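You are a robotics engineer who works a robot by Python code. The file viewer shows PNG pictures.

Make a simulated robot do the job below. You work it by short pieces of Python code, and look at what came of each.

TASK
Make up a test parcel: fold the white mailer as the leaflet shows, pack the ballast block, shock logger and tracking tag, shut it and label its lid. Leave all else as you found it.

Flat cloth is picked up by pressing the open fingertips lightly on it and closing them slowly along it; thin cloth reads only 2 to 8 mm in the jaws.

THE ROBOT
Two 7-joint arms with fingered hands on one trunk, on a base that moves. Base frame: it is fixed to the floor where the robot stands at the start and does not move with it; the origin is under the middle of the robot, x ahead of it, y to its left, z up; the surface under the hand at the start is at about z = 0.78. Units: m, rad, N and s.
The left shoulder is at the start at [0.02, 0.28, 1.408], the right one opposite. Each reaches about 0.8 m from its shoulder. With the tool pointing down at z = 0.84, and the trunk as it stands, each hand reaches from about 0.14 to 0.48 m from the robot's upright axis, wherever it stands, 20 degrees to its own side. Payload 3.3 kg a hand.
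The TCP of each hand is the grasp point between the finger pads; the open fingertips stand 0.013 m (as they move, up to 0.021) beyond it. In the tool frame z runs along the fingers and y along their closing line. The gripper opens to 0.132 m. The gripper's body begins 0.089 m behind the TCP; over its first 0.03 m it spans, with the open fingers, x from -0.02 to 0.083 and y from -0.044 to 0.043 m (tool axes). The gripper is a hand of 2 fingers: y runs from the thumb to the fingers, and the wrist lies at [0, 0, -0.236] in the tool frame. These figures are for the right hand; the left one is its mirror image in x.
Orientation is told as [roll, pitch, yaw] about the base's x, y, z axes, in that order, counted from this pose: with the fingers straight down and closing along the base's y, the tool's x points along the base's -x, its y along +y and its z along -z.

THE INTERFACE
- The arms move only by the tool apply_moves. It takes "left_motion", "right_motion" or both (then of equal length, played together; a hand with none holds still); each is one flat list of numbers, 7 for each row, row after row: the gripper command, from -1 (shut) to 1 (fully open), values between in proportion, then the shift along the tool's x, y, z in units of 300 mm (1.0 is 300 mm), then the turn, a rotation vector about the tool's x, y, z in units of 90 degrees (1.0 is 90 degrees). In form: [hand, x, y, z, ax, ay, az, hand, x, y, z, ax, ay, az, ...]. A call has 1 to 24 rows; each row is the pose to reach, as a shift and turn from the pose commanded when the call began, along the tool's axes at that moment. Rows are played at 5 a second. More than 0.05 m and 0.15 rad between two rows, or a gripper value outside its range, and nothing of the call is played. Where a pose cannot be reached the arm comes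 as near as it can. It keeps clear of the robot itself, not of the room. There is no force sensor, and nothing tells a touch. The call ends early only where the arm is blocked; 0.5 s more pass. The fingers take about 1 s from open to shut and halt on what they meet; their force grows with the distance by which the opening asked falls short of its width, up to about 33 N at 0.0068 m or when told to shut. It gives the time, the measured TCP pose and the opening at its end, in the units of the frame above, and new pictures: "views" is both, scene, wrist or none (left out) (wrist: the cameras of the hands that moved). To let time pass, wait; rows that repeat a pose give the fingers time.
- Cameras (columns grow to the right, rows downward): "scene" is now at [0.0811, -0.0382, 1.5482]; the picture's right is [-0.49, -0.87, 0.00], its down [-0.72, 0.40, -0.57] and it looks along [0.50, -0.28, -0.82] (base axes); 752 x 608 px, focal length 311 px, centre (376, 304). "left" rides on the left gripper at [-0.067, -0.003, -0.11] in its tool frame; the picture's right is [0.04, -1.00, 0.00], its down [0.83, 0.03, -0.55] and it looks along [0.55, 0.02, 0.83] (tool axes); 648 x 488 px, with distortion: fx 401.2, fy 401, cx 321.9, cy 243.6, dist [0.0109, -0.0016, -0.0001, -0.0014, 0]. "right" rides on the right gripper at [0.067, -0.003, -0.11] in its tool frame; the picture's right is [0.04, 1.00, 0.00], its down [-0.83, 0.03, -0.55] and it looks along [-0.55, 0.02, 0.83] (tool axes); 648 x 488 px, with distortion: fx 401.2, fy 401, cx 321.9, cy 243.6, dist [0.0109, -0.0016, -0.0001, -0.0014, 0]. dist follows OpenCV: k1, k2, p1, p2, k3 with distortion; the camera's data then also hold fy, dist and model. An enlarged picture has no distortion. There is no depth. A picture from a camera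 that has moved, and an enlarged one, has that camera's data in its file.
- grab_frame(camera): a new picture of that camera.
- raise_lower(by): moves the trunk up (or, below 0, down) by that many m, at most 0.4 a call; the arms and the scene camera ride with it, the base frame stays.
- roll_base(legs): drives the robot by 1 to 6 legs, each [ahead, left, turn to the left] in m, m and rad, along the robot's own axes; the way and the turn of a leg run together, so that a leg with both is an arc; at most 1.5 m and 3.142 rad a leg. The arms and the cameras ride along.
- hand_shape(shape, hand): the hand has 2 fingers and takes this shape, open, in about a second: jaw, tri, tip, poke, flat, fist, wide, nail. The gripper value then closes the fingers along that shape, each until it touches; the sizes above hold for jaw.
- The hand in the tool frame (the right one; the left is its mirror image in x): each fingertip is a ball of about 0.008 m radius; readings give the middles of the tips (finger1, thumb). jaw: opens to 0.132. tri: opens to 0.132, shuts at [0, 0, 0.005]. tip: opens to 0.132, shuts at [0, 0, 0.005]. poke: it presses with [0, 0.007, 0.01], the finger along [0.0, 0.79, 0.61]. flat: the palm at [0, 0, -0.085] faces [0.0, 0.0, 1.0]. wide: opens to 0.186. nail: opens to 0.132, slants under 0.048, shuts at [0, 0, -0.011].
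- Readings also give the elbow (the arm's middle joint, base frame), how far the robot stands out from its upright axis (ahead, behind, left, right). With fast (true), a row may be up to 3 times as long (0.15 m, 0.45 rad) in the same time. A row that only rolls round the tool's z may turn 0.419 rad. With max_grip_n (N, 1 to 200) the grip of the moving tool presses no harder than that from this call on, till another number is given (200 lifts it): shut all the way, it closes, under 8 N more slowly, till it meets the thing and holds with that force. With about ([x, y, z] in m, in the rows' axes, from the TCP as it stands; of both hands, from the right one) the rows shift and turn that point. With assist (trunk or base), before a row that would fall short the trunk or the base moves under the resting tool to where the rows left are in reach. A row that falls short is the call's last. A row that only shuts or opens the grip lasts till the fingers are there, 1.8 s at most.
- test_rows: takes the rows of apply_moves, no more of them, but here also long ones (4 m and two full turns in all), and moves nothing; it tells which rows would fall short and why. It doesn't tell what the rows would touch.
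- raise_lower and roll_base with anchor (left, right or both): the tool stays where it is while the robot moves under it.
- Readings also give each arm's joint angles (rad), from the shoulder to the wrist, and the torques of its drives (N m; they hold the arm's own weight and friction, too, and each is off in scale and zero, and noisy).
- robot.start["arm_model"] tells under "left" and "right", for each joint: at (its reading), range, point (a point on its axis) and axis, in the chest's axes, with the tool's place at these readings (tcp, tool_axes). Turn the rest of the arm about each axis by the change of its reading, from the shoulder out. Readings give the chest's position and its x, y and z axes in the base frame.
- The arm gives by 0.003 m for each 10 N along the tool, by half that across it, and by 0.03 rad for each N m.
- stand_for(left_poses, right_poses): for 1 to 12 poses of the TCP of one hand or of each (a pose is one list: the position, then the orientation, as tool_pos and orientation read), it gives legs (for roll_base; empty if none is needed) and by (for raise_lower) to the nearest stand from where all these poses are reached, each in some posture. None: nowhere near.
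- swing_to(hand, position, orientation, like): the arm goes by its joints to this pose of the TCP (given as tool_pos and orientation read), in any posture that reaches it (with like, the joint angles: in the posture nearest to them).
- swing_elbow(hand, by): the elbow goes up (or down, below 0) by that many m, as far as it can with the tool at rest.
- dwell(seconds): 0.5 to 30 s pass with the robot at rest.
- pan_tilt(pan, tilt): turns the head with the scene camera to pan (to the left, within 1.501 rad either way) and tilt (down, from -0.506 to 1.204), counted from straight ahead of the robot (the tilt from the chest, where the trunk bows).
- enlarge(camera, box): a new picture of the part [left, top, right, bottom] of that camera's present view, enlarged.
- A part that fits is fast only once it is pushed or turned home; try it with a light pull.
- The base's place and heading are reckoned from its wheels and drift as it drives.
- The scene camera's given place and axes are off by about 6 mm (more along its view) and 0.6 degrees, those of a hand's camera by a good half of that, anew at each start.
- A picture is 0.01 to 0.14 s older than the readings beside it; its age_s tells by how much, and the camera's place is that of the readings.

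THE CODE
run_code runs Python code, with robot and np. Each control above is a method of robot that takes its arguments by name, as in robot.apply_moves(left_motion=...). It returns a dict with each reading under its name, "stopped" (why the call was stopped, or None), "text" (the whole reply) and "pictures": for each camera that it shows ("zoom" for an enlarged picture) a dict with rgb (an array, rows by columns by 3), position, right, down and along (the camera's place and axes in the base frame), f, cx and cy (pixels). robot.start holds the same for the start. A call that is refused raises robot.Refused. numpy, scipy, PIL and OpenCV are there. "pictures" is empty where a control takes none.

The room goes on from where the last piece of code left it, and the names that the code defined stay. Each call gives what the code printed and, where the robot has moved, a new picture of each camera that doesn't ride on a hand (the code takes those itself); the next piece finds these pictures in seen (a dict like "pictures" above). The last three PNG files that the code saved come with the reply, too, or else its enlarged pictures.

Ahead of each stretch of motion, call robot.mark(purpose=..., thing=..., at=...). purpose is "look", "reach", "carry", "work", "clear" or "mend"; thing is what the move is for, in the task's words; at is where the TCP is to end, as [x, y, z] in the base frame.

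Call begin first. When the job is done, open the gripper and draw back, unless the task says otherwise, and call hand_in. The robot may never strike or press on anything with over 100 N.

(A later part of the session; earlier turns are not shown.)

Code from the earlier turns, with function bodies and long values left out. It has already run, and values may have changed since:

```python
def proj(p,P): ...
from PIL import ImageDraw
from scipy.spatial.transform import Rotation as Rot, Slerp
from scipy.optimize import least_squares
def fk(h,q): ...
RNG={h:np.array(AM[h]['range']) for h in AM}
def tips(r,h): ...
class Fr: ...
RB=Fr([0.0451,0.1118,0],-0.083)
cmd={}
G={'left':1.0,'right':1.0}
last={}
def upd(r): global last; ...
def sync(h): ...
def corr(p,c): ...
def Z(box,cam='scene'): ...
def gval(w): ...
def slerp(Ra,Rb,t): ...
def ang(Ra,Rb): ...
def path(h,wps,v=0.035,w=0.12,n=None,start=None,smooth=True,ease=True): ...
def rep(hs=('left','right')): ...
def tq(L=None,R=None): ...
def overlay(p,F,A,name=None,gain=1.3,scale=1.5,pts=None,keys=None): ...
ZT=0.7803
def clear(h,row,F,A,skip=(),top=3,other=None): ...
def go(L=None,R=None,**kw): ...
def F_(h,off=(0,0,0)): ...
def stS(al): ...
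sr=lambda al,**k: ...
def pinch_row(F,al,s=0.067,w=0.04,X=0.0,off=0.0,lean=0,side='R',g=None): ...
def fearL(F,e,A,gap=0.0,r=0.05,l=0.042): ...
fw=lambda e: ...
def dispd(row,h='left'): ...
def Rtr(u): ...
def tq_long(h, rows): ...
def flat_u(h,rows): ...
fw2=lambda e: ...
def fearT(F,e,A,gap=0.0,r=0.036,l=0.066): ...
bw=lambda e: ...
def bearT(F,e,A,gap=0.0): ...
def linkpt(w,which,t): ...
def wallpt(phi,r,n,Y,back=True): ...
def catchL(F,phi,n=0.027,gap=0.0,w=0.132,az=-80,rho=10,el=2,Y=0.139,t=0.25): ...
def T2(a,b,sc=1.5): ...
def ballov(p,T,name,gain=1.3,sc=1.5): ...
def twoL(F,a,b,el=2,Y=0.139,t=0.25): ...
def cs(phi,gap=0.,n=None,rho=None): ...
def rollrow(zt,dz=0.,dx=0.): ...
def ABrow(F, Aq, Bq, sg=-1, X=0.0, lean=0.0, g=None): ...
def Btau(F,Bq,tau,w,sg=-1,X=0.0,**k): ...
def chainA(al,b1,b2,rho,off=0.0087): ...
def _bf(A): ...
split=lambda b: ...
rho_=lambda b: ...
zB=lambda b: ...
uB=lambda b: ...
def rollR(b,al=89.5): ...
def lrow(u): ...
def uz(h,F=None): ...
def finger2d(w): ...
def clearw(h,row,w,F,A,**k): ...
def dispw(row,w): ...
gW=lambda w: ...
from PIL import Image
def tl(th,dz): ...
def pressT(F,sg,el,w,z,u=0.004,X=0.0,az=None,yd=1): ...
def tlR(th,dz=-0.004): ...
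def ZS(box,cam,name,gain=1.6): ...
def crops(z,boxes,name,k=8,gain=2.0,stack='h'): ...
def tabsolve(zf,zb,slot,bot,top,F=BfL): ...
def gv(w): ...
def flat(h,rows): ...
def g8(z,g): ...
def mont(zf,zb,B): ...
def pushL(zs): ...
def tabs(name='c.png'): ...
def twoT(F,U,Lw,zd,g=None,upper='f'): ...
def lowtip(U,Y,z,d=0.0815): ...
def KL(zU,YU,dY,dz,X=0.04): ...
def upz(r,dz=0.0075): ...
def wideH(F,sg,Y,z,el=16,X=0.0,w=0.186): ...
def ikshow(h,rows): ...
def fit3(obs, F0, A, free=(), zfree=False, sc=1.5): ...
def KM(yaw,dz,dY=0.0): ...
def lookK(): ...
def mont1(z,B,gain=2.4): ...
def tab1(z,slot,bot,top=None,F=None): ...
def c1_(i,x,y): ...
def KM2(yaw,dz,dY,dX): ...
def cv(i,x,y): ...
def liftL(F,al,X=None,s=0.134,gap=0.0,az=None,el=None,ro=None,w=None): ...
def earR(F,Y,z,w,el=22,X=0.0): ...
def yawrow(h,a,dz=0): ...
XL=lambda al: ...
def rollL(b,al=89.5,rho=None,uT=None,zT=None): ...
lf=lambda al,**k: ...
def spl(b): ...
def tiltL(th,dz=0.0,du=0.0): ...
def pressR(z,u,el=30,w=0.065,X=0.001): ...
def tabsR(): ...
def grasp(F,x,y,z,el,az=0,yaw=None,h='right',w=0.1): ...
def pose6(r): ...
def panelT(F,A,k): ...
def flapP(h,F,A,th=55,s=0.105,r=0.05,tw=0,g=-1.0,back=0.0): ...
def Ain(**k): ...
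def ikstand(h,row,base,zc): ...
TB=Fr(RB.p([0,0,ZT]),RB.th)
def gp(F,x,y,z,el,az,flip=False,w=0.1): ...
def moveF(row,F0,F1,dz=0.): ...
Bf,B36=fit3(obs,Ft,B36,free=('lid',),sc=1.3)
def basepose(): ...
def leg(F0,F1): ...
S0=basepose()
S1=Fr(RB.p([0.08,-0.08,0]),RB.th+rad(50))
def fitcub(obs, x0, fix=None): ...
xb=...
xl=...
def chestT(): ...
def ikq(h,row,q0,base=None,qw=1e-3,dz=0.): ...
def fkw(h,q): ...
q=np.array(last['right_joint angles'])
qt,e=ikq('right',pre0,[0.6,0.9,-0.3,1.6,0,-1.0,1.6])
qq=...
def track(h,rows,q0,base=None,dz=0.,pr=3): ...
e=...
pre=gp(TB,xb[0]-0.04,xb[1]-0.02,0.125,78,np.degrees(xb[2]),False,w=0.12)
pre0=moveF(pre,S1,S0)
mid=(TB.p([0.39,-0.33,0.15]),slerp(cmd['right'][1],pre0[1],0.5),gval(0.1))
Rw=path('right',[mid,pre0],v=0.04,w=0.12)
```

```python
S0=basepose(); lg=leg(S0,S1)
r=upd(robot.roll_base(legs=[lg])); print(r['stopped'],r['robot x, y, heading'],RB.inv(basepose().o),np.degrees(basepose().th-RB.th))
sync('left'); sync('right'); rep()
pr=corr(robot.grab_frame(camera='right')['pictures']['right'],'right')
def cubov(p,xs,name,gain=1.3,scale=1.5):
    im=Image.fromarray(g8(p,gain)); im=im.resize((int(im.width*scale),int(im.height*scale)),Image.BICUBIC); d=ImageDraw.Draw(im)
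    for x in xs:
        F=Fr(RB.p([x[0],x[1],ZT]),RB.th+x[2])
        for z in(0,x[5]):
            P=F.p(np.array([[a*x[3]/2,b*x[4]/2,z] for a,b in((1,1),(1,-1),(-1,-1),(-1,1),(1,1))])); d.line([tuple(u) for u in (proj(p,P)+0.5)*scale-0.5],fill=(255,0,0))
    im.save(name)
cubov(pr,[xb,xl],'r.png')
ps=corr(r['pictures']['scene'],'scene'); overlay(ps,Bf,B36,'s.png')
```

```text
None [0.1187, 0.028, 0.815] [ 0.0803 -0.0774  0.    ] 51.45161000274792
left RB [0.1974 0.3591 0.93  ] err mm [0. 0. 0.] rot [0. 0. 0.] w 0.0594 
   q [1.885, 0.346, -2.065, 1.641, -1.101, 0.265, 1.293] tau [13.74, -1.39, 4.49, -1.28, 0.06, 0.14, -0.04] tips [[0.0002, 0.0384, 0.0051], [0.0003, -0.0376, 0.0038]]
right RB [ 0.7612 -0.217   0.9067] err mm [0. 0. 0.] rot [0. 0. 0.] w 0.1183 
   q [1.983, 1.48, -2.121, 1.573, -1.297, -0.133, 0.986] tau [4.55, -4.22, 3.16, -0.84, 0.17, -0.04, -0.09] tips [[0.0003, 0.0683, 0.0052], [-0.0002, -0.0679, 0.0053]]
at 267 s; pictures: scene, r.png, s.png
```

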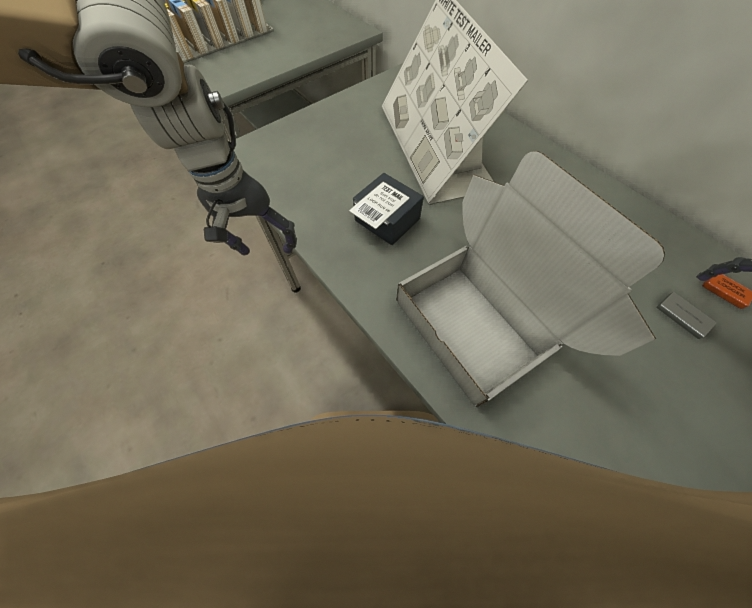

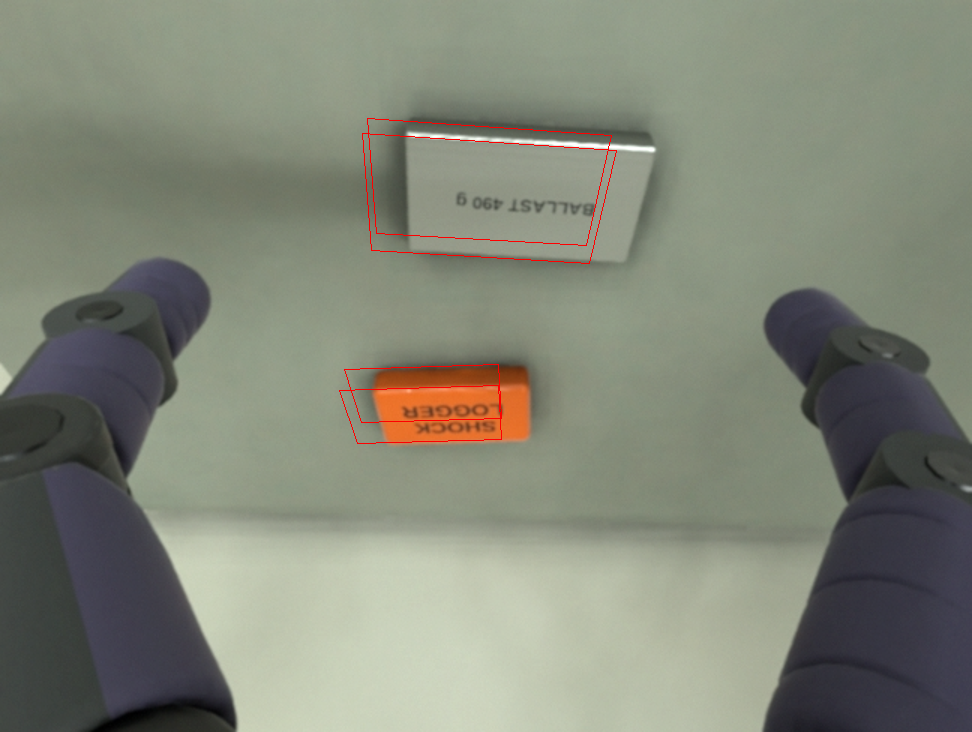

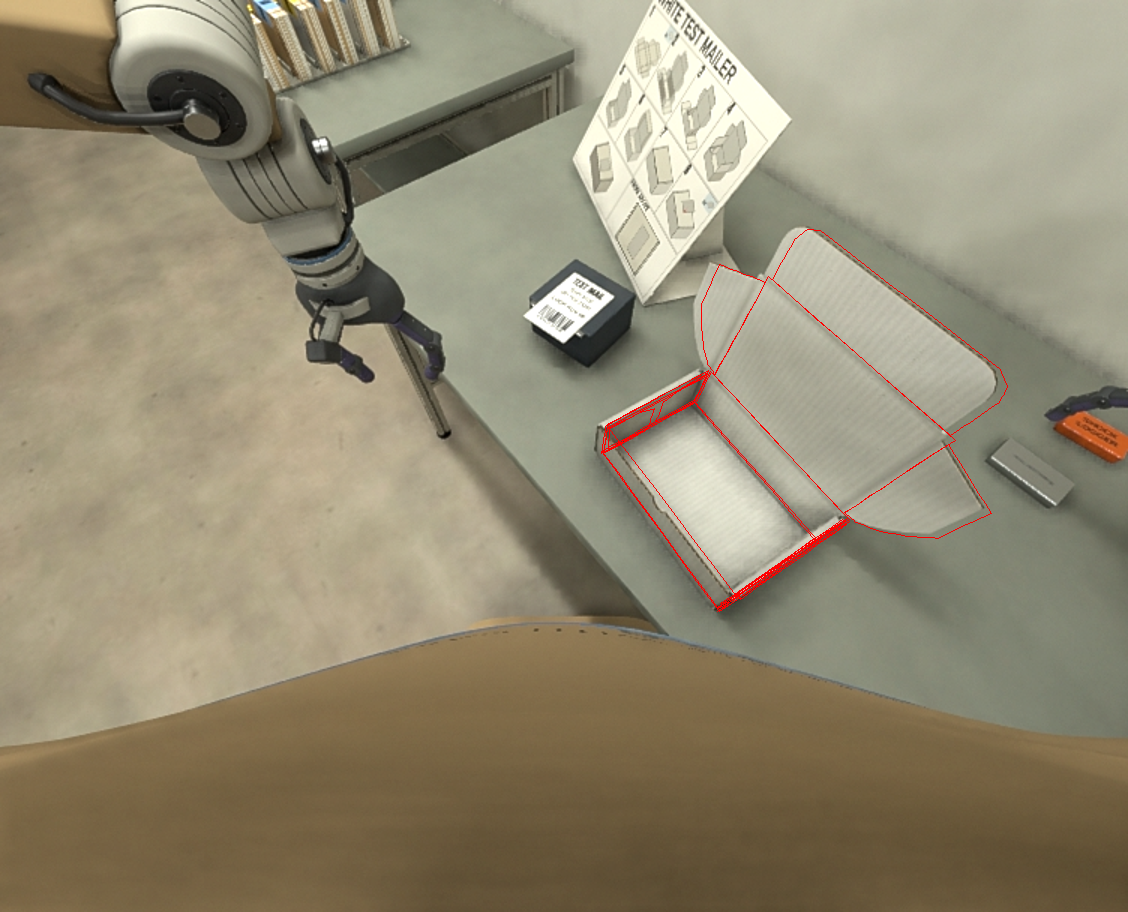

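```python
za=ZS([220,60,460,310],'right','a.png',1.2); zb=ZS([640,255,752,345],'scene','b.png',1.3); zs=Z([380,140,690,420]); overlay(zs,Bf,B36,'c.png',scale=1.5); print(za['rgb'].shape,zb['rgb'].shape)
```

```text
(488, 648, 3) (608, 752, 3)
at 267 s; pictures: a.png, b.png, c.png
```

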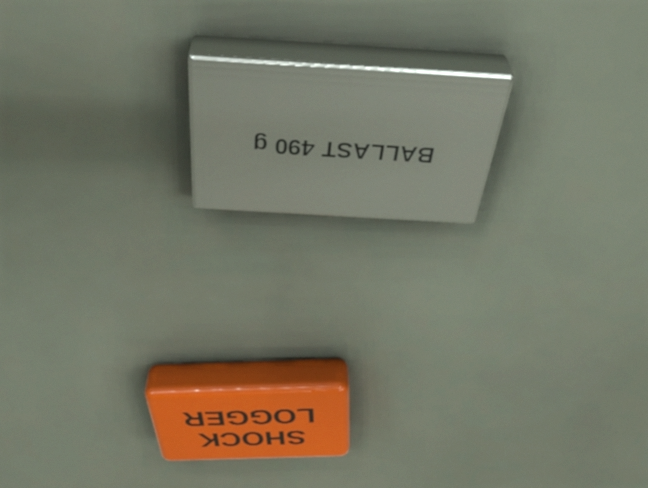

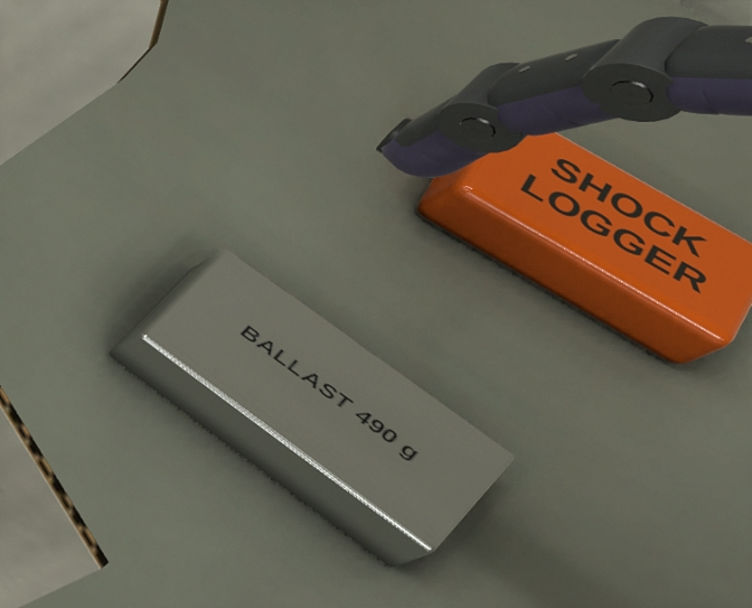

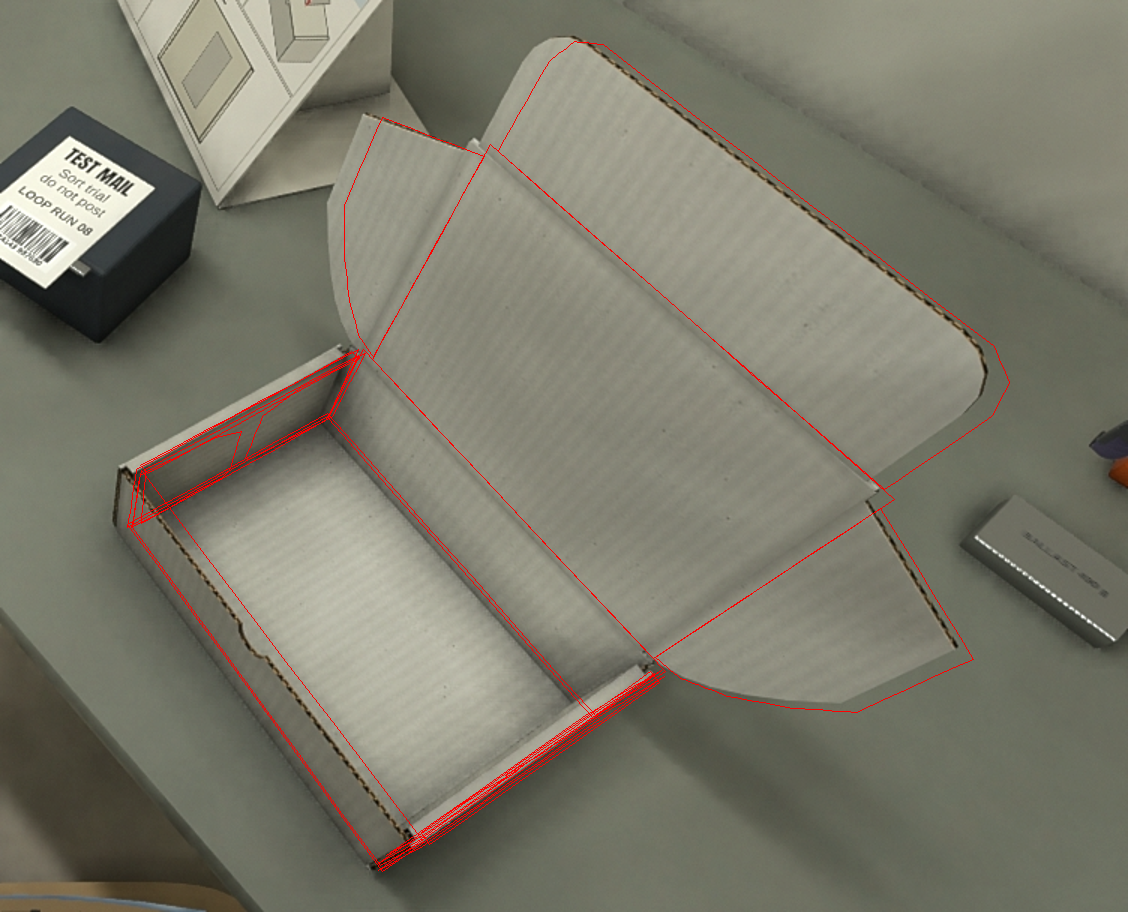

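```python
xb=fitcub([(za,(-1,-1,1),(188,57)),(za,(-1,1,1),(514,77)),(za,(1,-1,1),(193,208)),(za,(1,1,1),(476,224)),(za,(-1,-1,0),(192,37)),(za,(-1,1,0),(507,55))],xb,fix=[1e-4,1e-4,1e-5,1e-4,1e-4,0.02])
xb2=fitcub([(zb,(1,1,1),(224,248)),(zb,(1,-1,1),(516,457)),(zb,(-1,-1,1),(432,551)),(zb,(-1,1,1),(142,336)),(zb,(-1,1,0),(109,353)),(zb,(-1,-1,0),(394,568))],xb)
xl=fitcub([(za,(-1,-1,1),(144,393)),(za,(-1,1,1),(351,386)),(za,(1,-1,1),(162,462)),(za,(1,1,1),(351,456)),(za,(-1,-1,0),(149,364)),(za,(-1,1,0),(348,357))],xl,fix=[1e-4,1e-4,1e-5,1e-4,1e-4,0.02])
obs=[(zs,'front',(-0.154,0.1235,-0.003),(120,469)),(zs,'front',(-0.154,-0.1235,-0.003),(408,840)),(zs,'base',(-0.085,0.1265,-0.003),(113,520)),(zs,'base',(-0.085,-0.1265,-0.003),(371,867)),
     (zs,'lid',(0.314,0.115,0),(473,140)),(zs,'lid',(0.314,-0.115,0),(879,490)),(zs,'dustR',(0.285,-0.179,0),(955,648)),(zs,'dustL',(0.285,0.179,0),(365,115))]
BfA=Bf
Bf,_=fit3(obs,Bf,B36,sc=1.5); print(RB.inv(Bf.o),np.degrees(Bf.th-RB.th))
for w in(0.05,0.08,0.09,0.118): print(w,[np.round(a,4) for a in finger2d(w)])
print(tips(last,'right'),last['right_fingertips'])
```

```text
[ 0.8012 -0.2002 -0.0213  0.0494  0.0907  0.0133] yaw -1.2 res mm [-0.1  0.1  0.4 -0.1 -0.   0.2 -0.3 -0.2  0.1 -0.1 -0.2  0.2]
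[ 0.8028 -0.2046 -0.0165  0.0494  0.0898  0.0123] yaw -0.9 res mm [ 0.3  0.3 -0.3 -0.2  0.3  0.3 -0.3 -0.3 -0.1  0.1  0.  -0.2]
[ 0.9288 -0.227   0.0932  0.0442  0.0812  0.016 ] yaw 5.3 res mm [-0.2  0.  -0.2  0.1  0.3 -0.2 -0.1  0.1 -0.1 -0.   0.3 -0. ]
shift mm [-3.5  6.   0. ] yaw 0.57 {} res [ 5.  1. -0. -2.  0.  6. -3.  2.  1. -0. -3. -1.  0. -1.  1. -2.  0.]
[0.4342 0.0565 0.7839] -6.806822905266762
0.05 [array([ 0.03  , -0.0895]), array([ 0.0539, -0.0456]), array([ 0.0425, -0.0146]), array([0.0325, 0.005 ])]
0.08 [array([ 0.03  , -0.0895]), array([ 0.0589, -0.0487]), array([ 0.0534, -0.0162]), array([0.0475, 0.005 ])]
0.09 [array([ 0.03  , -0.0895]), array([ 0.0599, -0.0495]), array([ 0.0565, -0.0166]), array([0.0525, 0.005 ])]
0.118 [array([ 0.03  , -0.0895]), array([ 0.0601, -0.0496]), array([ 0.065 , -0.0169]), array([0.0665, 0.005 ])]
[[ 0.7923 -0.0996  0.9018]
 [ 0.7811 -0.2353  0.9013]] [[0.0003, 0.0683, 0.0052], [-0.0002, -0.0679, 0.0053]]
at 267 s; pictures: none, as the robot has not moved
```

```python
azb=np.degrees(xb[2]); gb=gp(TB,0.8015,-0.201,0.0090,78,azb,False,w=0.112)
Rw=path('right',[(gb[0]-gb[1][:,2]*0.05,gb[1],gval(0.114)),gb],v=0.02)
robot.mark(purpose='reach',thing='ballast block',at=[float(v) for v in gb[0]])
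r=go(R=Rw,views='wrist'); print(RB.inv(tips(last,'right'))-[0,0,ZT],F_('right'))
pr=corr(r['pictures']['right'],'right'); cubov(pr,[xb,xl],'r.png')
```

```text
right RB [ 0.8014 -0.2006  0.7942] err mm [0.9 0.4 0. ] rot [ 0.001 -0.002 -0.002] w 0.1107 
   q [1.443, 1.204, -2.084, 1.164, -0.824, 0.017, 0.974] tau [6.33, 0.88, 2.2, -2.65, 0.17, -0.09, -0.04] tips [[0.0004, 0.0637, 0.005], [0.0003, -0.0645, 0.0057]]
t 268.9 chest [0.1254, 0.0294, 1.2384]
[[ 0.8036 -0.1369  0.009 ]
 [ 0.8008 -0.265   0.0082]] [ 1.  -1.7 -7.4]
at 269 s; pictures: scene, r.png
```

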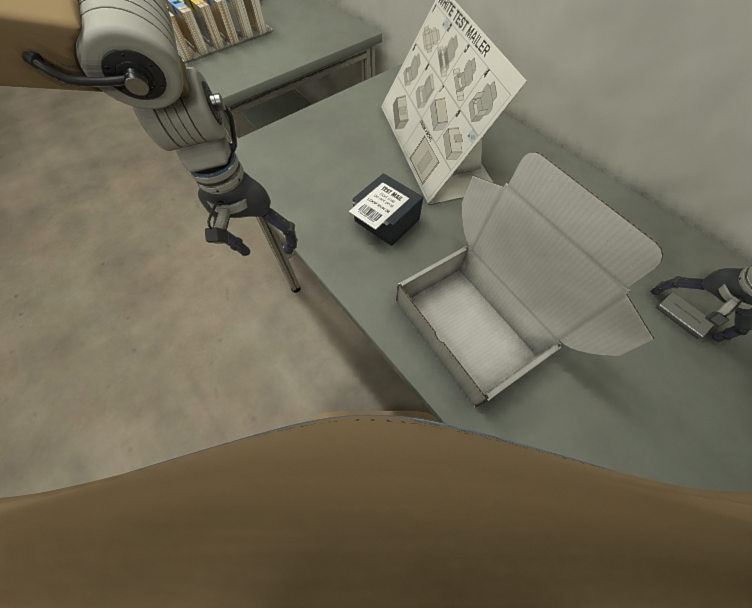

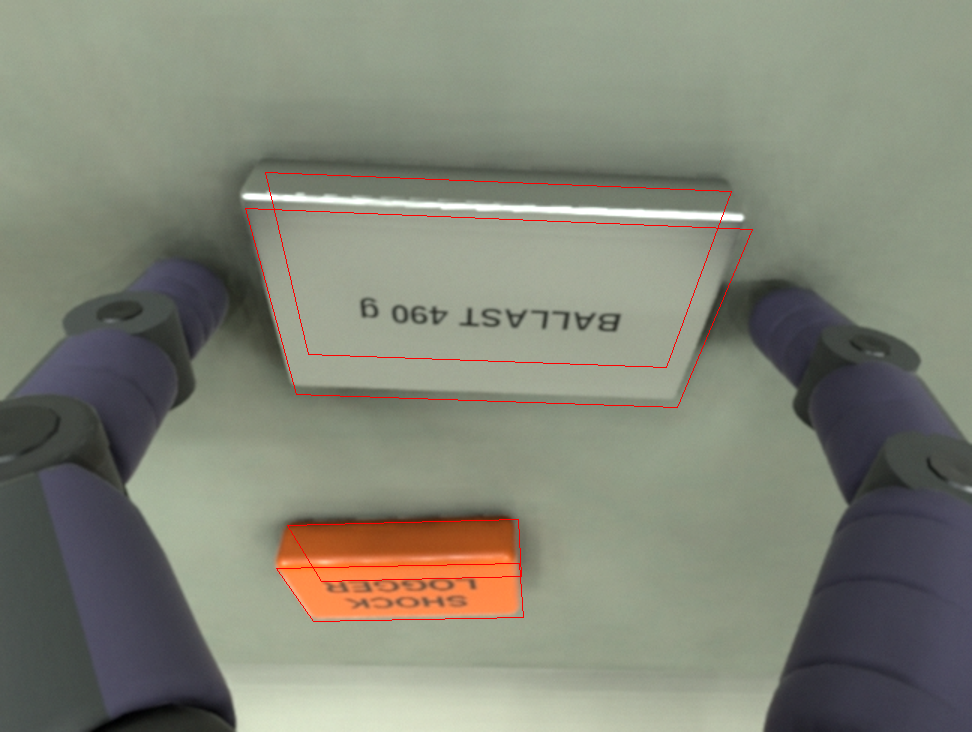

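```python
g1=(gb[0]+RB.R@[-0.0028,-0.0003,0.0002],gb[1],gval(0.098))
r=go(R=[g1,(g1[0],g1[1],gval(0.085)),(g1[0],g1[1],gval(0.07))])
if 0.08<last['right_width']<0.095:
    robot.mark(purpose='carry',thing='ballast block',at=[float(v) for v in Bf.p([0,0,0.012])])
    r=upd(robot.raise_lower(by=0.15)); print(r['stopped'],r['chest position'],r['trunk travel left (down, up)']); sync('left'); sync('right'); rep(['right']); print(F_('right'))
pr=corr(robot.grab_frame(camera='right')['pictures']['right'],'right'); Image.fromarray(g8(pr,1.3)).save('r.png')
```

```text
right RB [ 0.7986 -0.2031  0.7945] err mm [ 0.9 -1.8  0.1] rot [ 0.005  0.    -0.003] w 0.0834 
   q [1.447, 1.215, -2.082, 1.185, -0.826, 0.007, 0.977] tau [5.76, 0.68, 2.02, -1.73, 0.16, 0.01, -0.12] tips [[-0.0004, 0.0484, 0.0052], [-0.0006, -0.0497, 0.0046]]
t 270.0 chest [0.1249, 0.0295, 1.2384]
None [0.124, 0.0277, 1.382] [-0.667, 0.094]
right RB [ 0.7985 -0.2016  0.9433] err mm [0. 0. 0.] rot [0. 0. 0.] w 0.0834 
   q [0.97, 1.229, -1.312, 1.112, -1.051, -0.183, 0.757] tau [7.76, 6.26, 3.46, -0.07, 0.25, -0.22, -0.03] tips [[-0.0004, 0.0484, 0.0052], [-0.0006, -0.0497, 0.0046]]
[ 0.3 -0.9 -2. ]
at 272 s; pictures: scene, r.png
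```

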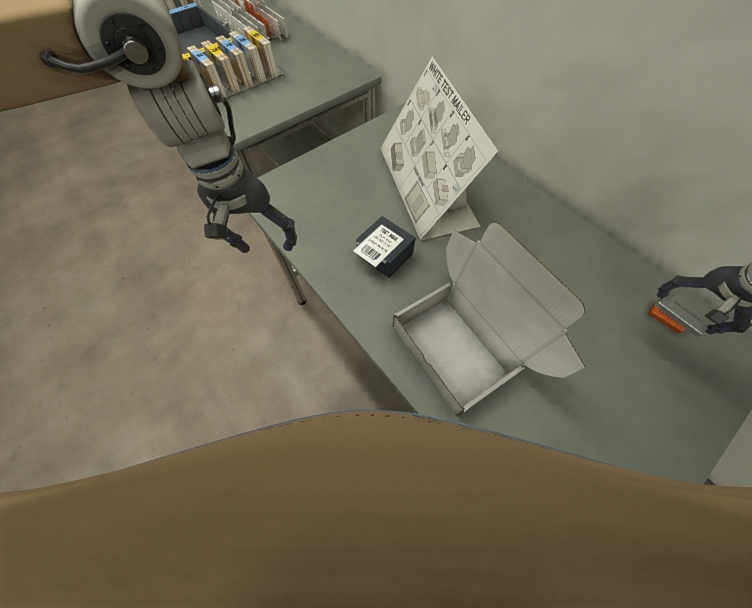

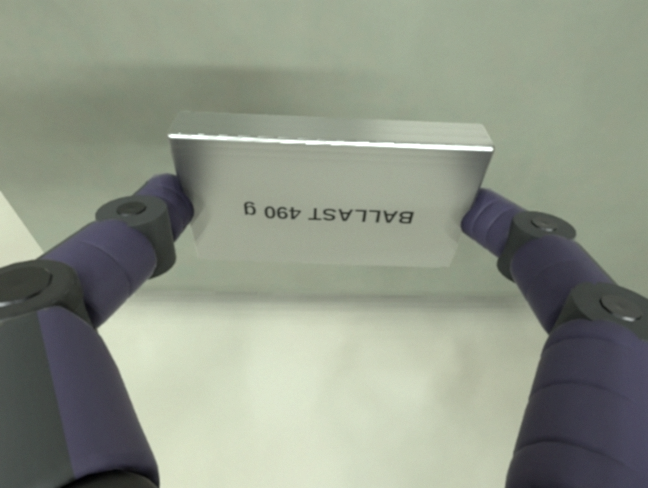

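```python
gh=G['right']
def hold(x): return (x[0],x[1],gh)
over=hold(gp(Bf,0.02,0,0.105,78,0))
Rw=path('right',[hold(gp(TB,0.58,-0.25,0.135,78,-3)),hold(gp(TB,0.45,-0.245,0.125,78,-5)),hold(gp(Bf,-0.005,-0.14,0.118,78,0)),over],v=0.032)
print(len(Rw),tq(R=Rw)); print([clear('right',(x[0],x[1],gval(0.09)),Bf,B36,top=1) for x in Rw[4:]])
_=track('right',Rw,last['right_joint angles'])
```

```text
22 every row is in reach
['cam-dustR 102', 'cam-dustR 97', 'fhub1-dustR 80', 'fhub1-dustR 59', 'fhub1-dustR 43', 'fhub1-dustR 41', 'fhub2-dustR 53', 'fhub2-dustR 56', 'fhub2-dustR 55', 'ftip-dustR 57', 'ftip-spR 42', 'ftip-spR 36', 'ftip-spR 46', 'ttip-spR 45', 'ttip-spR 31', 'ttip-spR 33', 'ttip-spR 53', 'ttip-lid 61']
   0 [ 0.94  1.26 -1.31  1.21 -1.04 -0.21  0.82] e 0.0000
   3 [ 0.78  1.46 -1.37  1.74 -0.91 -0.36  1.13] e 0.0000
   6 [ 0.65  1.54 -1.48  2.08 -0.76 -0.6   1.3 ] e 0.0000
   9 [ 0.53  1.46 -1.59  2.32 -0.7  -0.93  1.48] e 0.0000
   12 [ 1.01  0.87 -2.14  2.4  -1.37 -1.09  2.64] e 0.0004
   15 [ 1.29  0.37 -2.32  2.27 -1.3  -0.78  2.99] e 0.0001
   18 [ 1.38  0.28 -2.23  1.97 -1.17 -0.53  2.74] e 0.0000
   21 [ 1.4   0.18 -2.2   1.64 -1.09 -0.34  2.51] e 0.0000
max err 0.0004 min margin 0.01 j7 max step 0.61
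at 272 s; pictures: scene
```

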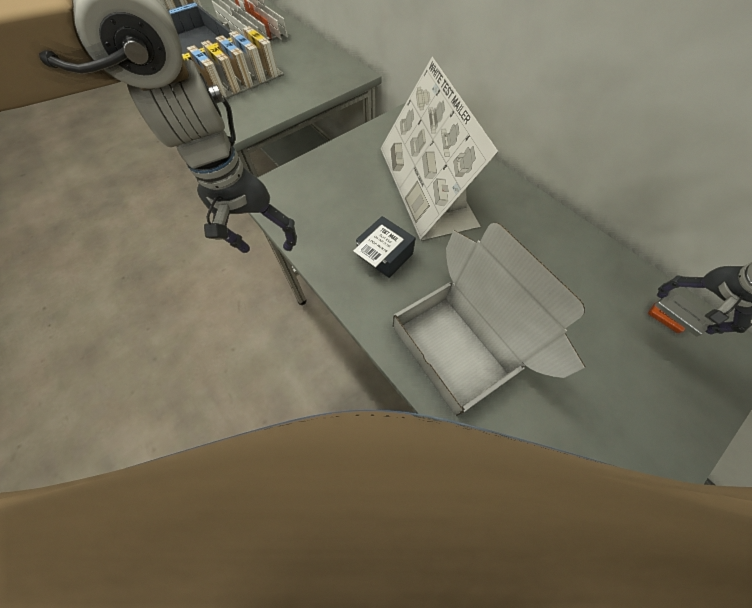

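```python
over=hold(gp(Bf,0.0,-0.005,0.10,78,90))
Rw=path('right',[hold(gp(TB,0.59,-0.25,0.135,78,18)),hold(gp(TB,0.47,-0.235,0.12,78,45)),hold(gp(Bf,-0.005,-0.14,0.112,78,75)),over],v=0.03)
print(len(Rw),tq(R=Rw)); print([clear('right',(x[0],x[1],gval(0.09)),Bf,B36,top=1) for x in Rw[4:]])
_=track('right',Rw,last['right_joint angles'],pr=0)
print(clear('right',gp(Bf,0.0,0,0.01,78,90,w=0.1),Bf,B36,top=4))
r=go(R=Rw,views='both')
pr=corr(r['pictures']['right'],'right'); overlay(pr,Bf,B36,'r.png')
```

```text
23 every row is in reach
['cam-dustR 125', 'fhub1-dustR 104', 'fhub1-dustR 82', 'fhub1-dustR 63', 'fhub1-dustR 51', 'fhub2-dustR 53', 'fhub2-dustR 65', 'fhub2-dustR 81', 'ftip-dustR 89', 'box-dustR 77', 'thub2-dustR 51', 'thub2-dustR 29', 'thub2-dustR 24', 'ftip-spR 29', 'ttip-spR 27', 'thub1-lid 27', 'thub1-lid 24', 'thub1-lid 22', 'thub1-lid 21']
max err 0.0001 min margin 0.17 j4 max step 0.24
ftip-base 2, ttip-base 2, ftip-table 6, ttip-table 6
right RB [0.4327 0.0491 0.8887] err mm [-0.8 -1.3 -0.1] rot [ 0.002  0.003 -0.005] w 0.0834 
   q [0.906, 0.63, -1.508, 1.841, -1.127, -0.705, 0.438] tau [8.27, 0.61, 3.51, 4.99, 0.41, -0.17, -0.05] tips [[-0.0004, 0.0484, 0.0052], [-0.0006, -0.0497, 0.0046]]
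t 277.8 chest [0.1228, 0.03, 1.3845]
at 278 s; pictures: scene, r.png
```

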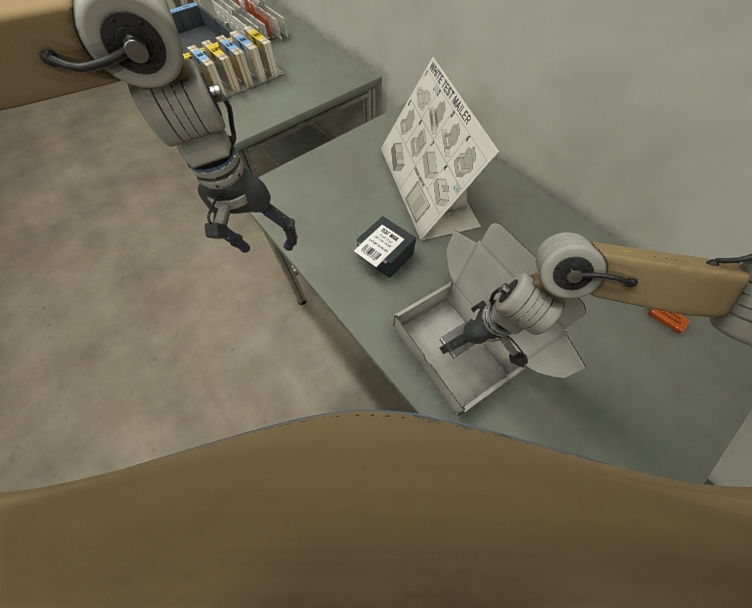

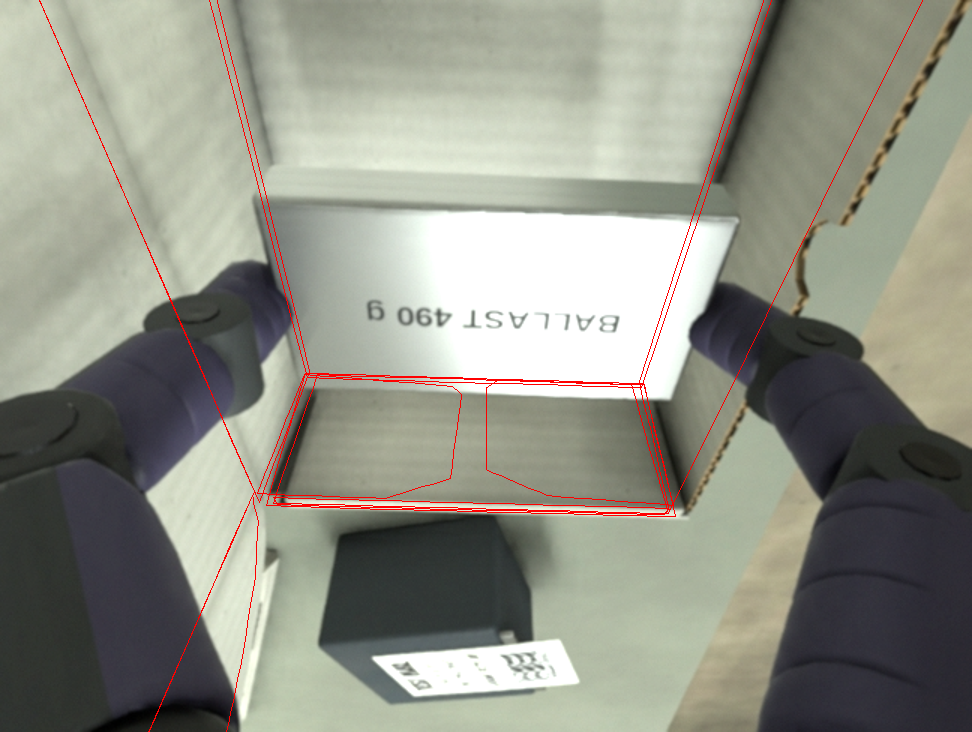

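```python
Bf=Fr(Bf.p([-0.004,0,0]),Bf.th)
pl_=hold(gp(Bf,0.0,0.0,0.0080,78,90))
Rw=path('right',[hold(gp(Bf,0.0,0.0,0.06,78,90)),hold(gp(Bf,0.0,0.0,0.018,78,90))],v=0.022,ease=False)+[hold(gp(Bf,0.0,0.0,0.011,78,90)),pl_]
Rw+=[(pl_[0],pl_[1],gval(0.092)),(pl_[0],pl_[1],gval(0.101))]
r=go(R=Rw,views='wrist'); pr=corr(r['pictures']['right'],'right'); overlay(pr,Bf,B36,'r.png'); print(F_('right'))
azl=np.degrees(xl[2]); gl=gp(TB,xl[0],xl[1],0.0095,60,azl,w=0.104)
prel=(gl[0]+RB.R@[-0.015,0,0.15+0.025],gl[1],gval(0.108))
Rw=path('right',[gp(Bf,0,-0.005,0.10,78,90,w=0.101),gp(Bf,-0.008,-0.14,0.115,78,75,w=0.101),gp(TB,0.48,-0.24,0.125,76,48,w=0.104),gp(TB,0.62,-0.25,0.145,72,22,w=0.108),prel],v=0.04)
print(len(Rw),tq(R=Rw)); print([clear('right',x,Bf,B36,top=1) for x in Rw[:16]])
```

```text
right RB [0.4302 0.0546 0.7989] err mm [ 0.  -1.3  2.1] rot [-0.001 -0.003  0.002] w 0.1004 
   q [0.77, 0.525, -1.623, 1.478, -0.723, -0.658, 0.068] tau [6.95, 0.52, 2.11, 3.26, 0.26, 0.03, -0.11] tips [[0.0007, 0.0584, 0.0047], [-0.0003, -0.0601, 0.004]]
t 281.0 chest [0.1219, 0.029, 1.386]
[-0.4  0.3 -2.8]
23 every row is in reach
['fhub2-front 10', 'fdist-front 15', 'thub2-lid 20', 'thub2-lid 24', 'thub2-lid 27', 'thub2-dustR 28', 'thub2-dustR 20', 'thub2-dustR 34', 'thub2-dustR 69', 'ftip-dustR 86', 'ftip-dustR 75', 'ftip-dustR 60', 'fhub2-dustR 55', 'fhub1-dustR 66', 'fhub1-dustR 91', 'fhub1-dustR 121']
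at 281 s; pictures: scene, r.png
```

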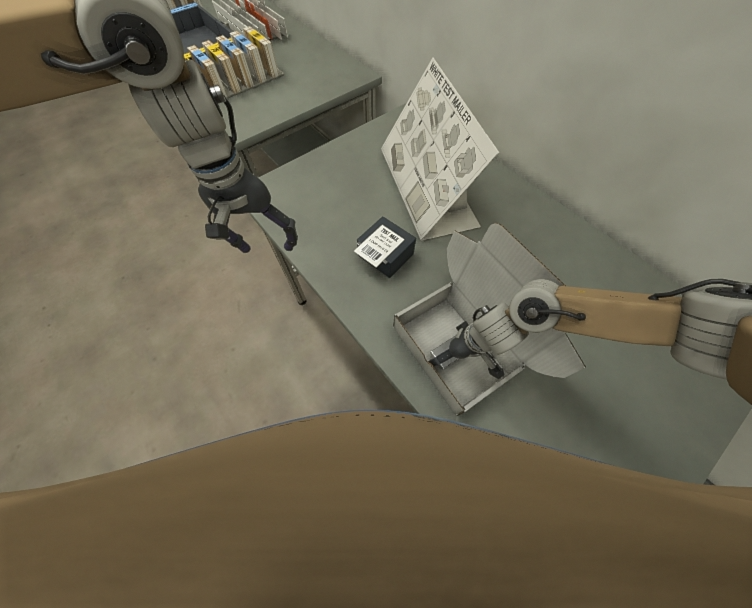

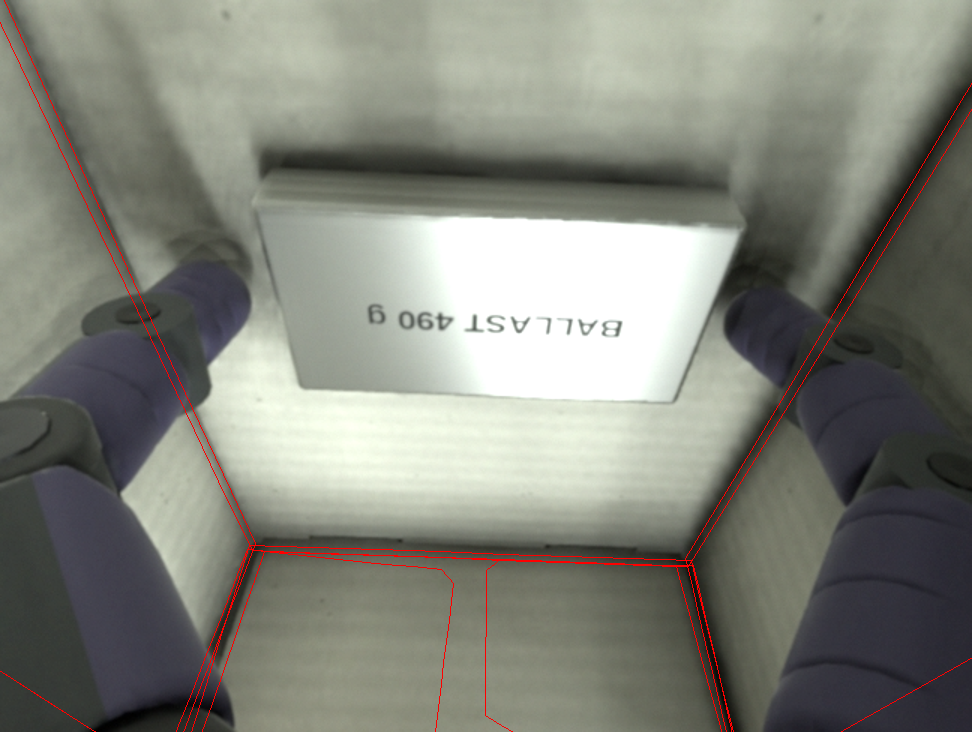

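```python
robot.mark(purpose='reach',thing='shock logger',at=[float(v) for v in gl[0]])
r=go(R=Rw,views='both')
pr=corr(r['pictures']['right'],'right'); cubov(pr,[xl],'r.png')
C_=proj(pr,TB.p([xl[0],xl[1],0.008])); print(C_)
za=ZS([C_[0]-90,C_[1]-68,C_[0]+90,C_[1]+68],'right','a.png',1.2)
```

```text
right RB [ 0.91   -0.2261  0.9704] err mm [-1.3  1.1  1.3] rot [ 0.    -0.     0.003] w 0.1066 
   q [0.86, 1.194, -1.166, 0.826, -0.714, -0.188, 0.335] tau [6.36, 6.23, 2.4, -0.79, 0.56, -0.03, -0.11] tips [[0.0, 0.0623, 0.0056], [0.0003, -0.0617, 0.0041]]
t 286.9 chest [0.1235, 0.0286, 1.3877]
[328.1842 -51.7338]
Traceback (most recent call last):
  File "code245", line 5, in <module>
    za=ZS([C_[0]-90,C_[1]-68,C_[0]+90,C_[1]+68],'right','a.png',1.2)
  File "code154", line 2, in ZS
    z=Z(box,cam); Image.fromarray(np.clip(z['rgb'].astype(float)*gain,0,255).astype('uint8')).save(name); return z
  File "code20", line 3, in Z
    def Z(box,cam='scene'): return corr(zoom(box,cam),cam)
                                        ~~~~^^^^^^^^^
  File "code5", line 13, in zoom
    return robot.enlarge(camera=cam,box=[int(b) for b in box])['pictures']['zoom']
           ~~~~~~~~~~~~~^^^^^^^^^^^^^^^^^^^^^^^^^^^^^^^^^^^^^^
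Refused: -119 is not a number from 0 to 488
at 287 s; pictures: scene, r.png
```

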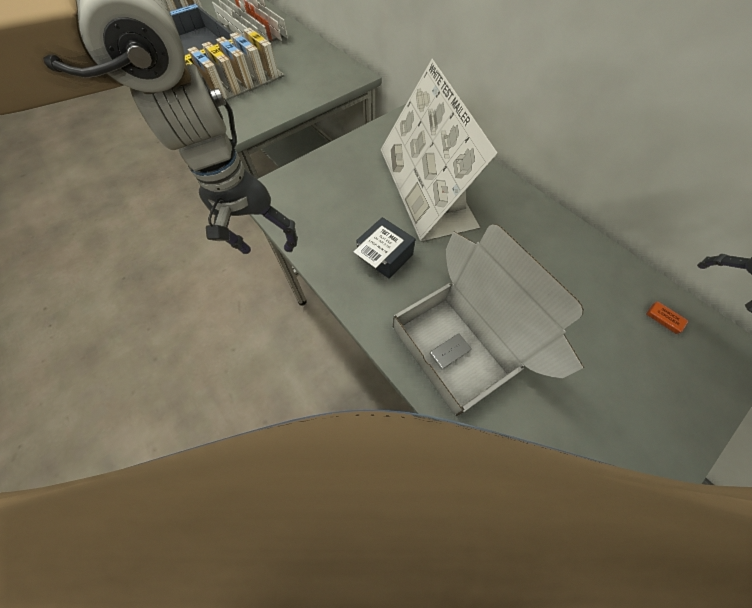

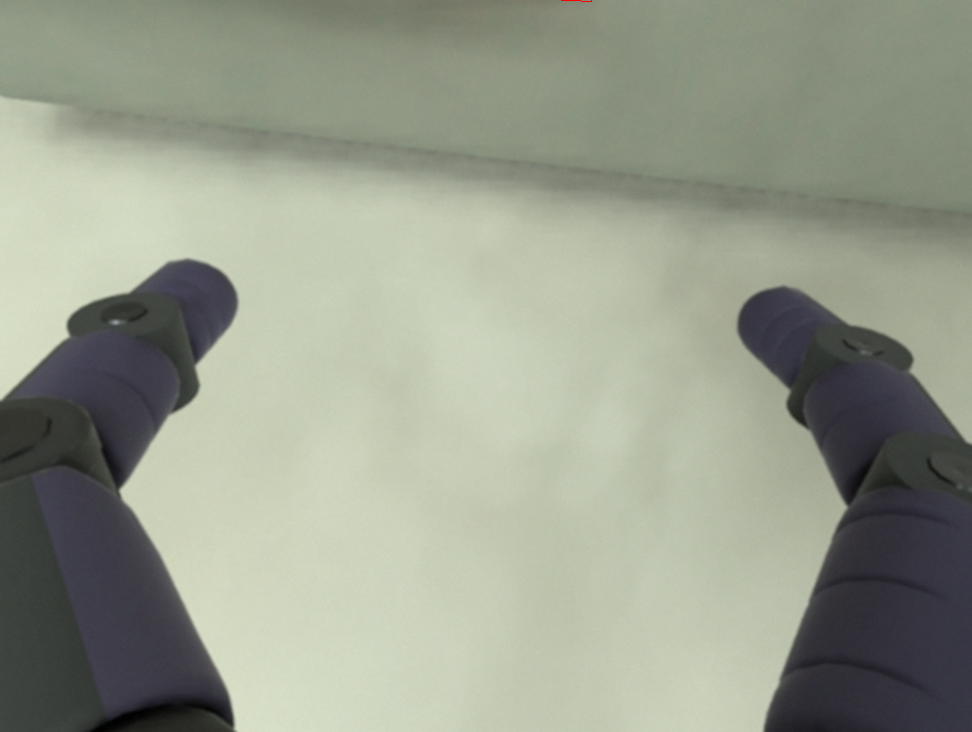

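```python
r=upd(robot.raise_lower(by=-0.145)); print(r['stopped'],r['chest position']); sync('left'); sync('right'); rep(['right']); print(RB.inv(tips(last,'right'))-[0,0,ZT])
pr=corr(robot.grab_frame(camera='right')['pictures']['right'],'right'); cubov(pr,[xl],'r.png')
```

```text
None [0.1252, 0.0297, 1.2403]
right RB [ 0.9116 -0.2275  0.8267] err mm [0. 0. 0.] rot [0. 0. 0.] w 0.1066 
   q [0.693, 1.176, -0.803, 0.829, -0.775, -0.295, 0.183] tau [6.33, 7.67, 2.37, 0.54, 0.68, 0.0, -0.11] tips [[0.0, 0.0623, 0.0056], [0.0003, -0.0617, 0.0041]]
[[ 0.9084 -0.1652  0.0416]
 [ 0.9193 -0.2888  0.0427]]
at 289 s; pictures: scene, r.png
```

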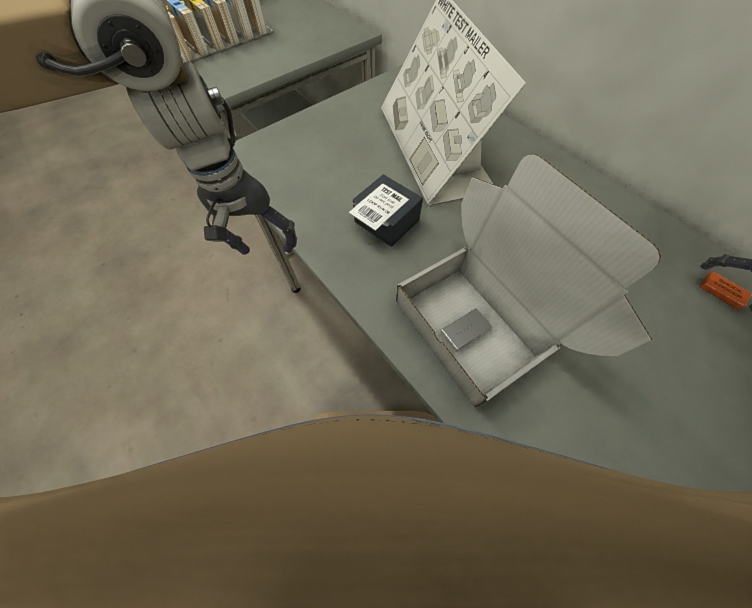

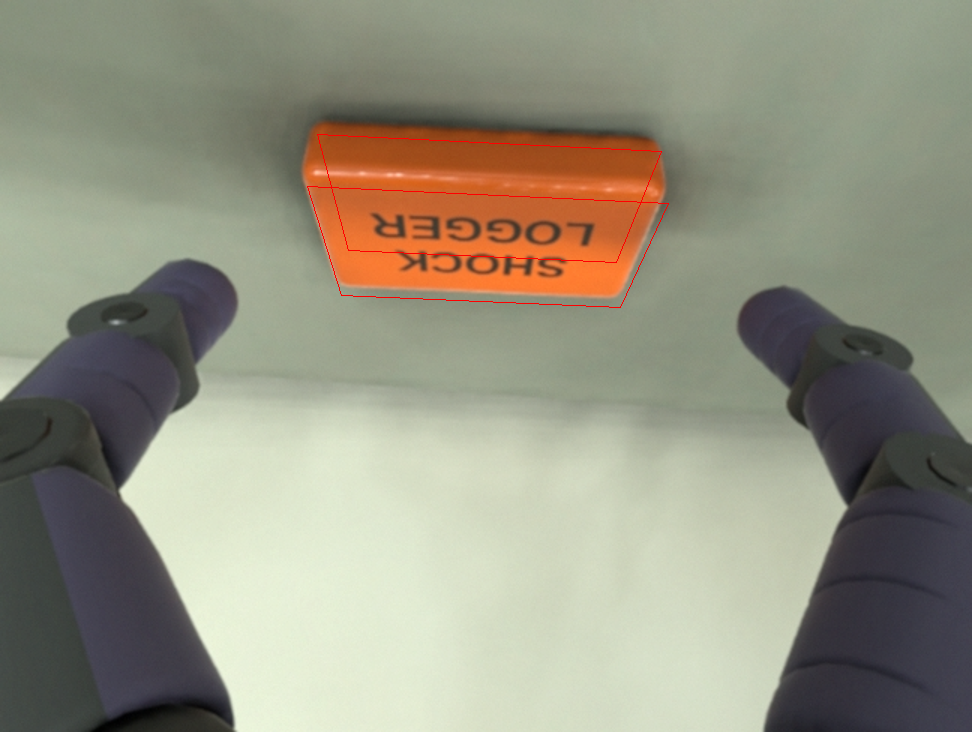

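```python
gl=gp(TB,xl[0]-0.002,xl[1]-0.0008,0.0092,60,azl,w=0.102)
Rw=path('right',[gl],v=0.012)+[(gl[0],gl[1],gval(0.088)),(gl[0],gl[1],gval(0.075)),(gl[0],gl[1],gval(0.062))]
r=go(R=Rw,max_grip_n=20); print(RB.inv(tips(last,'right'))-[0,0,ZT])
if 0.07<last['right_width']<0.086:
    robot.mark(purpose='carry',thing='shock logger',at=[float(v) for v in Bf.p([0,0.068,0.012])])
    r=upd(robot.raise_lower(by=0.15)); print(r['stopped'],r['chest position']); sync('left'); sync('right'); rep(['right'])
    gh=G['right']
    over=hold(gp(Bf,0.0,0.055,0.095,60,90))
    Rw=path('right',[hold(gp(TB,0.63,-0.245,0.135,60,22)),hold(gp(TB,0.49,-0.225,0.125,60,50)),hold(gp(Bf,-0.008,-0.13,0.115,60,80)),hold(gp(Bf,-0.002,-0.02,0.112,60,90)),over],v=0.04)
    print(len(Rw),tq(R=Rw)); print([clear('right',(x[0],x[1],gval(0.08)),Bf,B36,top=1) for x in Rw[7:]])
    print(clear('right',gp(Bf,0.0,0.068,0.01,60,90,w=0.092),Bf,B36,top=8))
pr=corr(robot.grab_frame(camera='right')['pictures']['right'],'right'); Image.fromarray(g8(pr,1.3)).save('r.png')
```

```text
right RB [ 0.9259 -0.2275  0.795 ] err mm [1.7 0.5 1.2] rot [ 0.002 -0.002 -0.004] w 0.0767 
   q [0.829, 0.99, -0.874, 0.408, -0.684, -0.175, -0.038] tau [5.16, 5.22, 0.34, -0.08, -0.18, -0.31, -0.13] tips [[0.0002, 0.0429, 0.0043], [0.0003, -0.0488, 0.0047]]
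t 291.7 chest [0.1224, 0.0303, 1.2424]
[[ 0.9241 -0.1846  0.011 ]
 [ 0.9324 -0.2759  0.0104]]
None [0.124, 0.028, 1.3908]
right RB [ 0.9261 -0.2279  0.9409] err mm [0. 0. 0.] rot [0. 0. 0.] w 0.0723 
   q [0.829, 0.942, -0.733, 0.302, -0.684, -0.223, -0.202] tau [7.74, 7.0, 1.04, 2.2, 0.58, 0.01, -0.02] tips [[0.0002, 0.0429, 0.0043], [-0.0001, -0.0486, 0.0055]]
22 every row is in reach
['fhub1-dustR 91', 'fhub1-dustR 67', 'fhub1-dustR 57', 'fhub2-dustR 56', 'ftip-dustR 61', 'ftip-dustR 68', 'ttip-dustR 51', 'ttip-dustR 24', 'thub2-dustR 23', 'thub1-dustR 31', 'thub1-lid 31', 'thub1-lid 27', 'thub1-lid 24', 'thub1-lid 22', 'thub1-lid 21']
ftip-base 2, ttip-base 2, ftip-table 6, ttip-table 6, fhub1-front 8, fdist-base 11, tdist-base 11, fmid-front 12
at 294 s; pictures: scene, r.png
```

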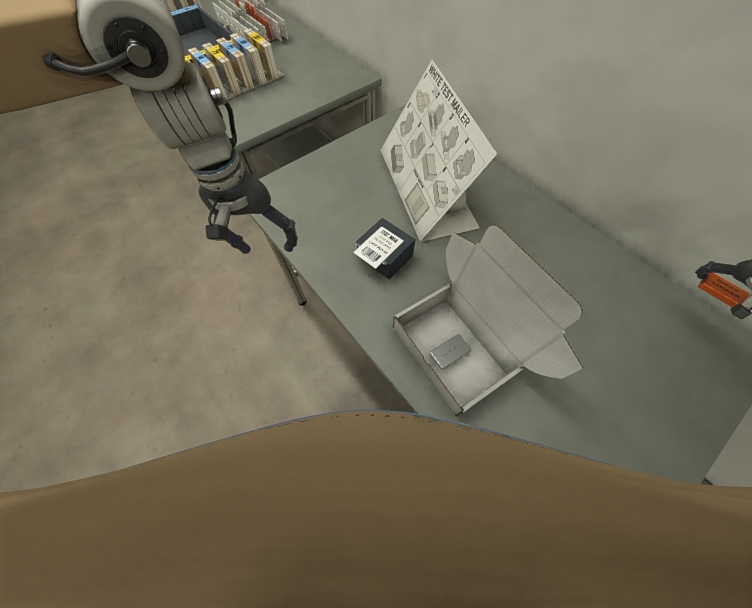

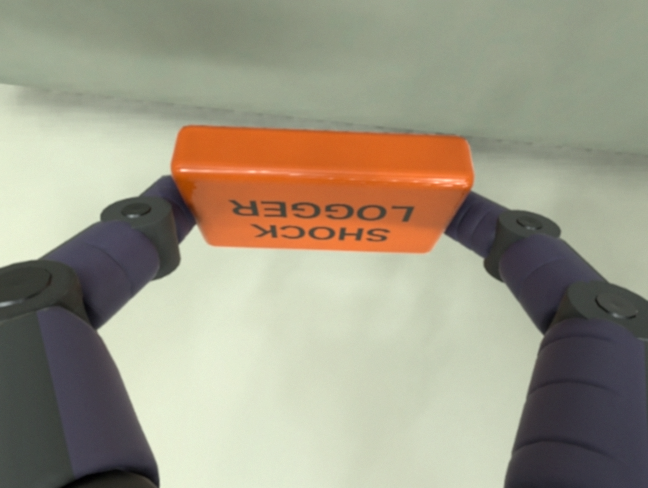

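```python
r=go(R=Rw,views='wrist'); pr=corr(r['pictures']['right'],'right'); overlay(pr,Bf,B36,'r.png')
```

```text
right RB [0.4329 0.1064 0.8829] err mm [-3.6 -2.7 -0.3] rot [-0.001  0.004  0.   ] w 0.0721 
   q [0.318, 0.613, -0.955, 1.791, -0.543, -0.876, -0.492] tau [5.36, 1.91, 2.12, 6.28, 0.57, 0.18, -0.12] tips [[0.0004, 0.0414, 0.0046], [0.0001, -0.0466, 0.0045]]
t 299.6 chest [0.1217, 0.0287, 1.3892]
at 300 s; pictures: scene, r.png
```

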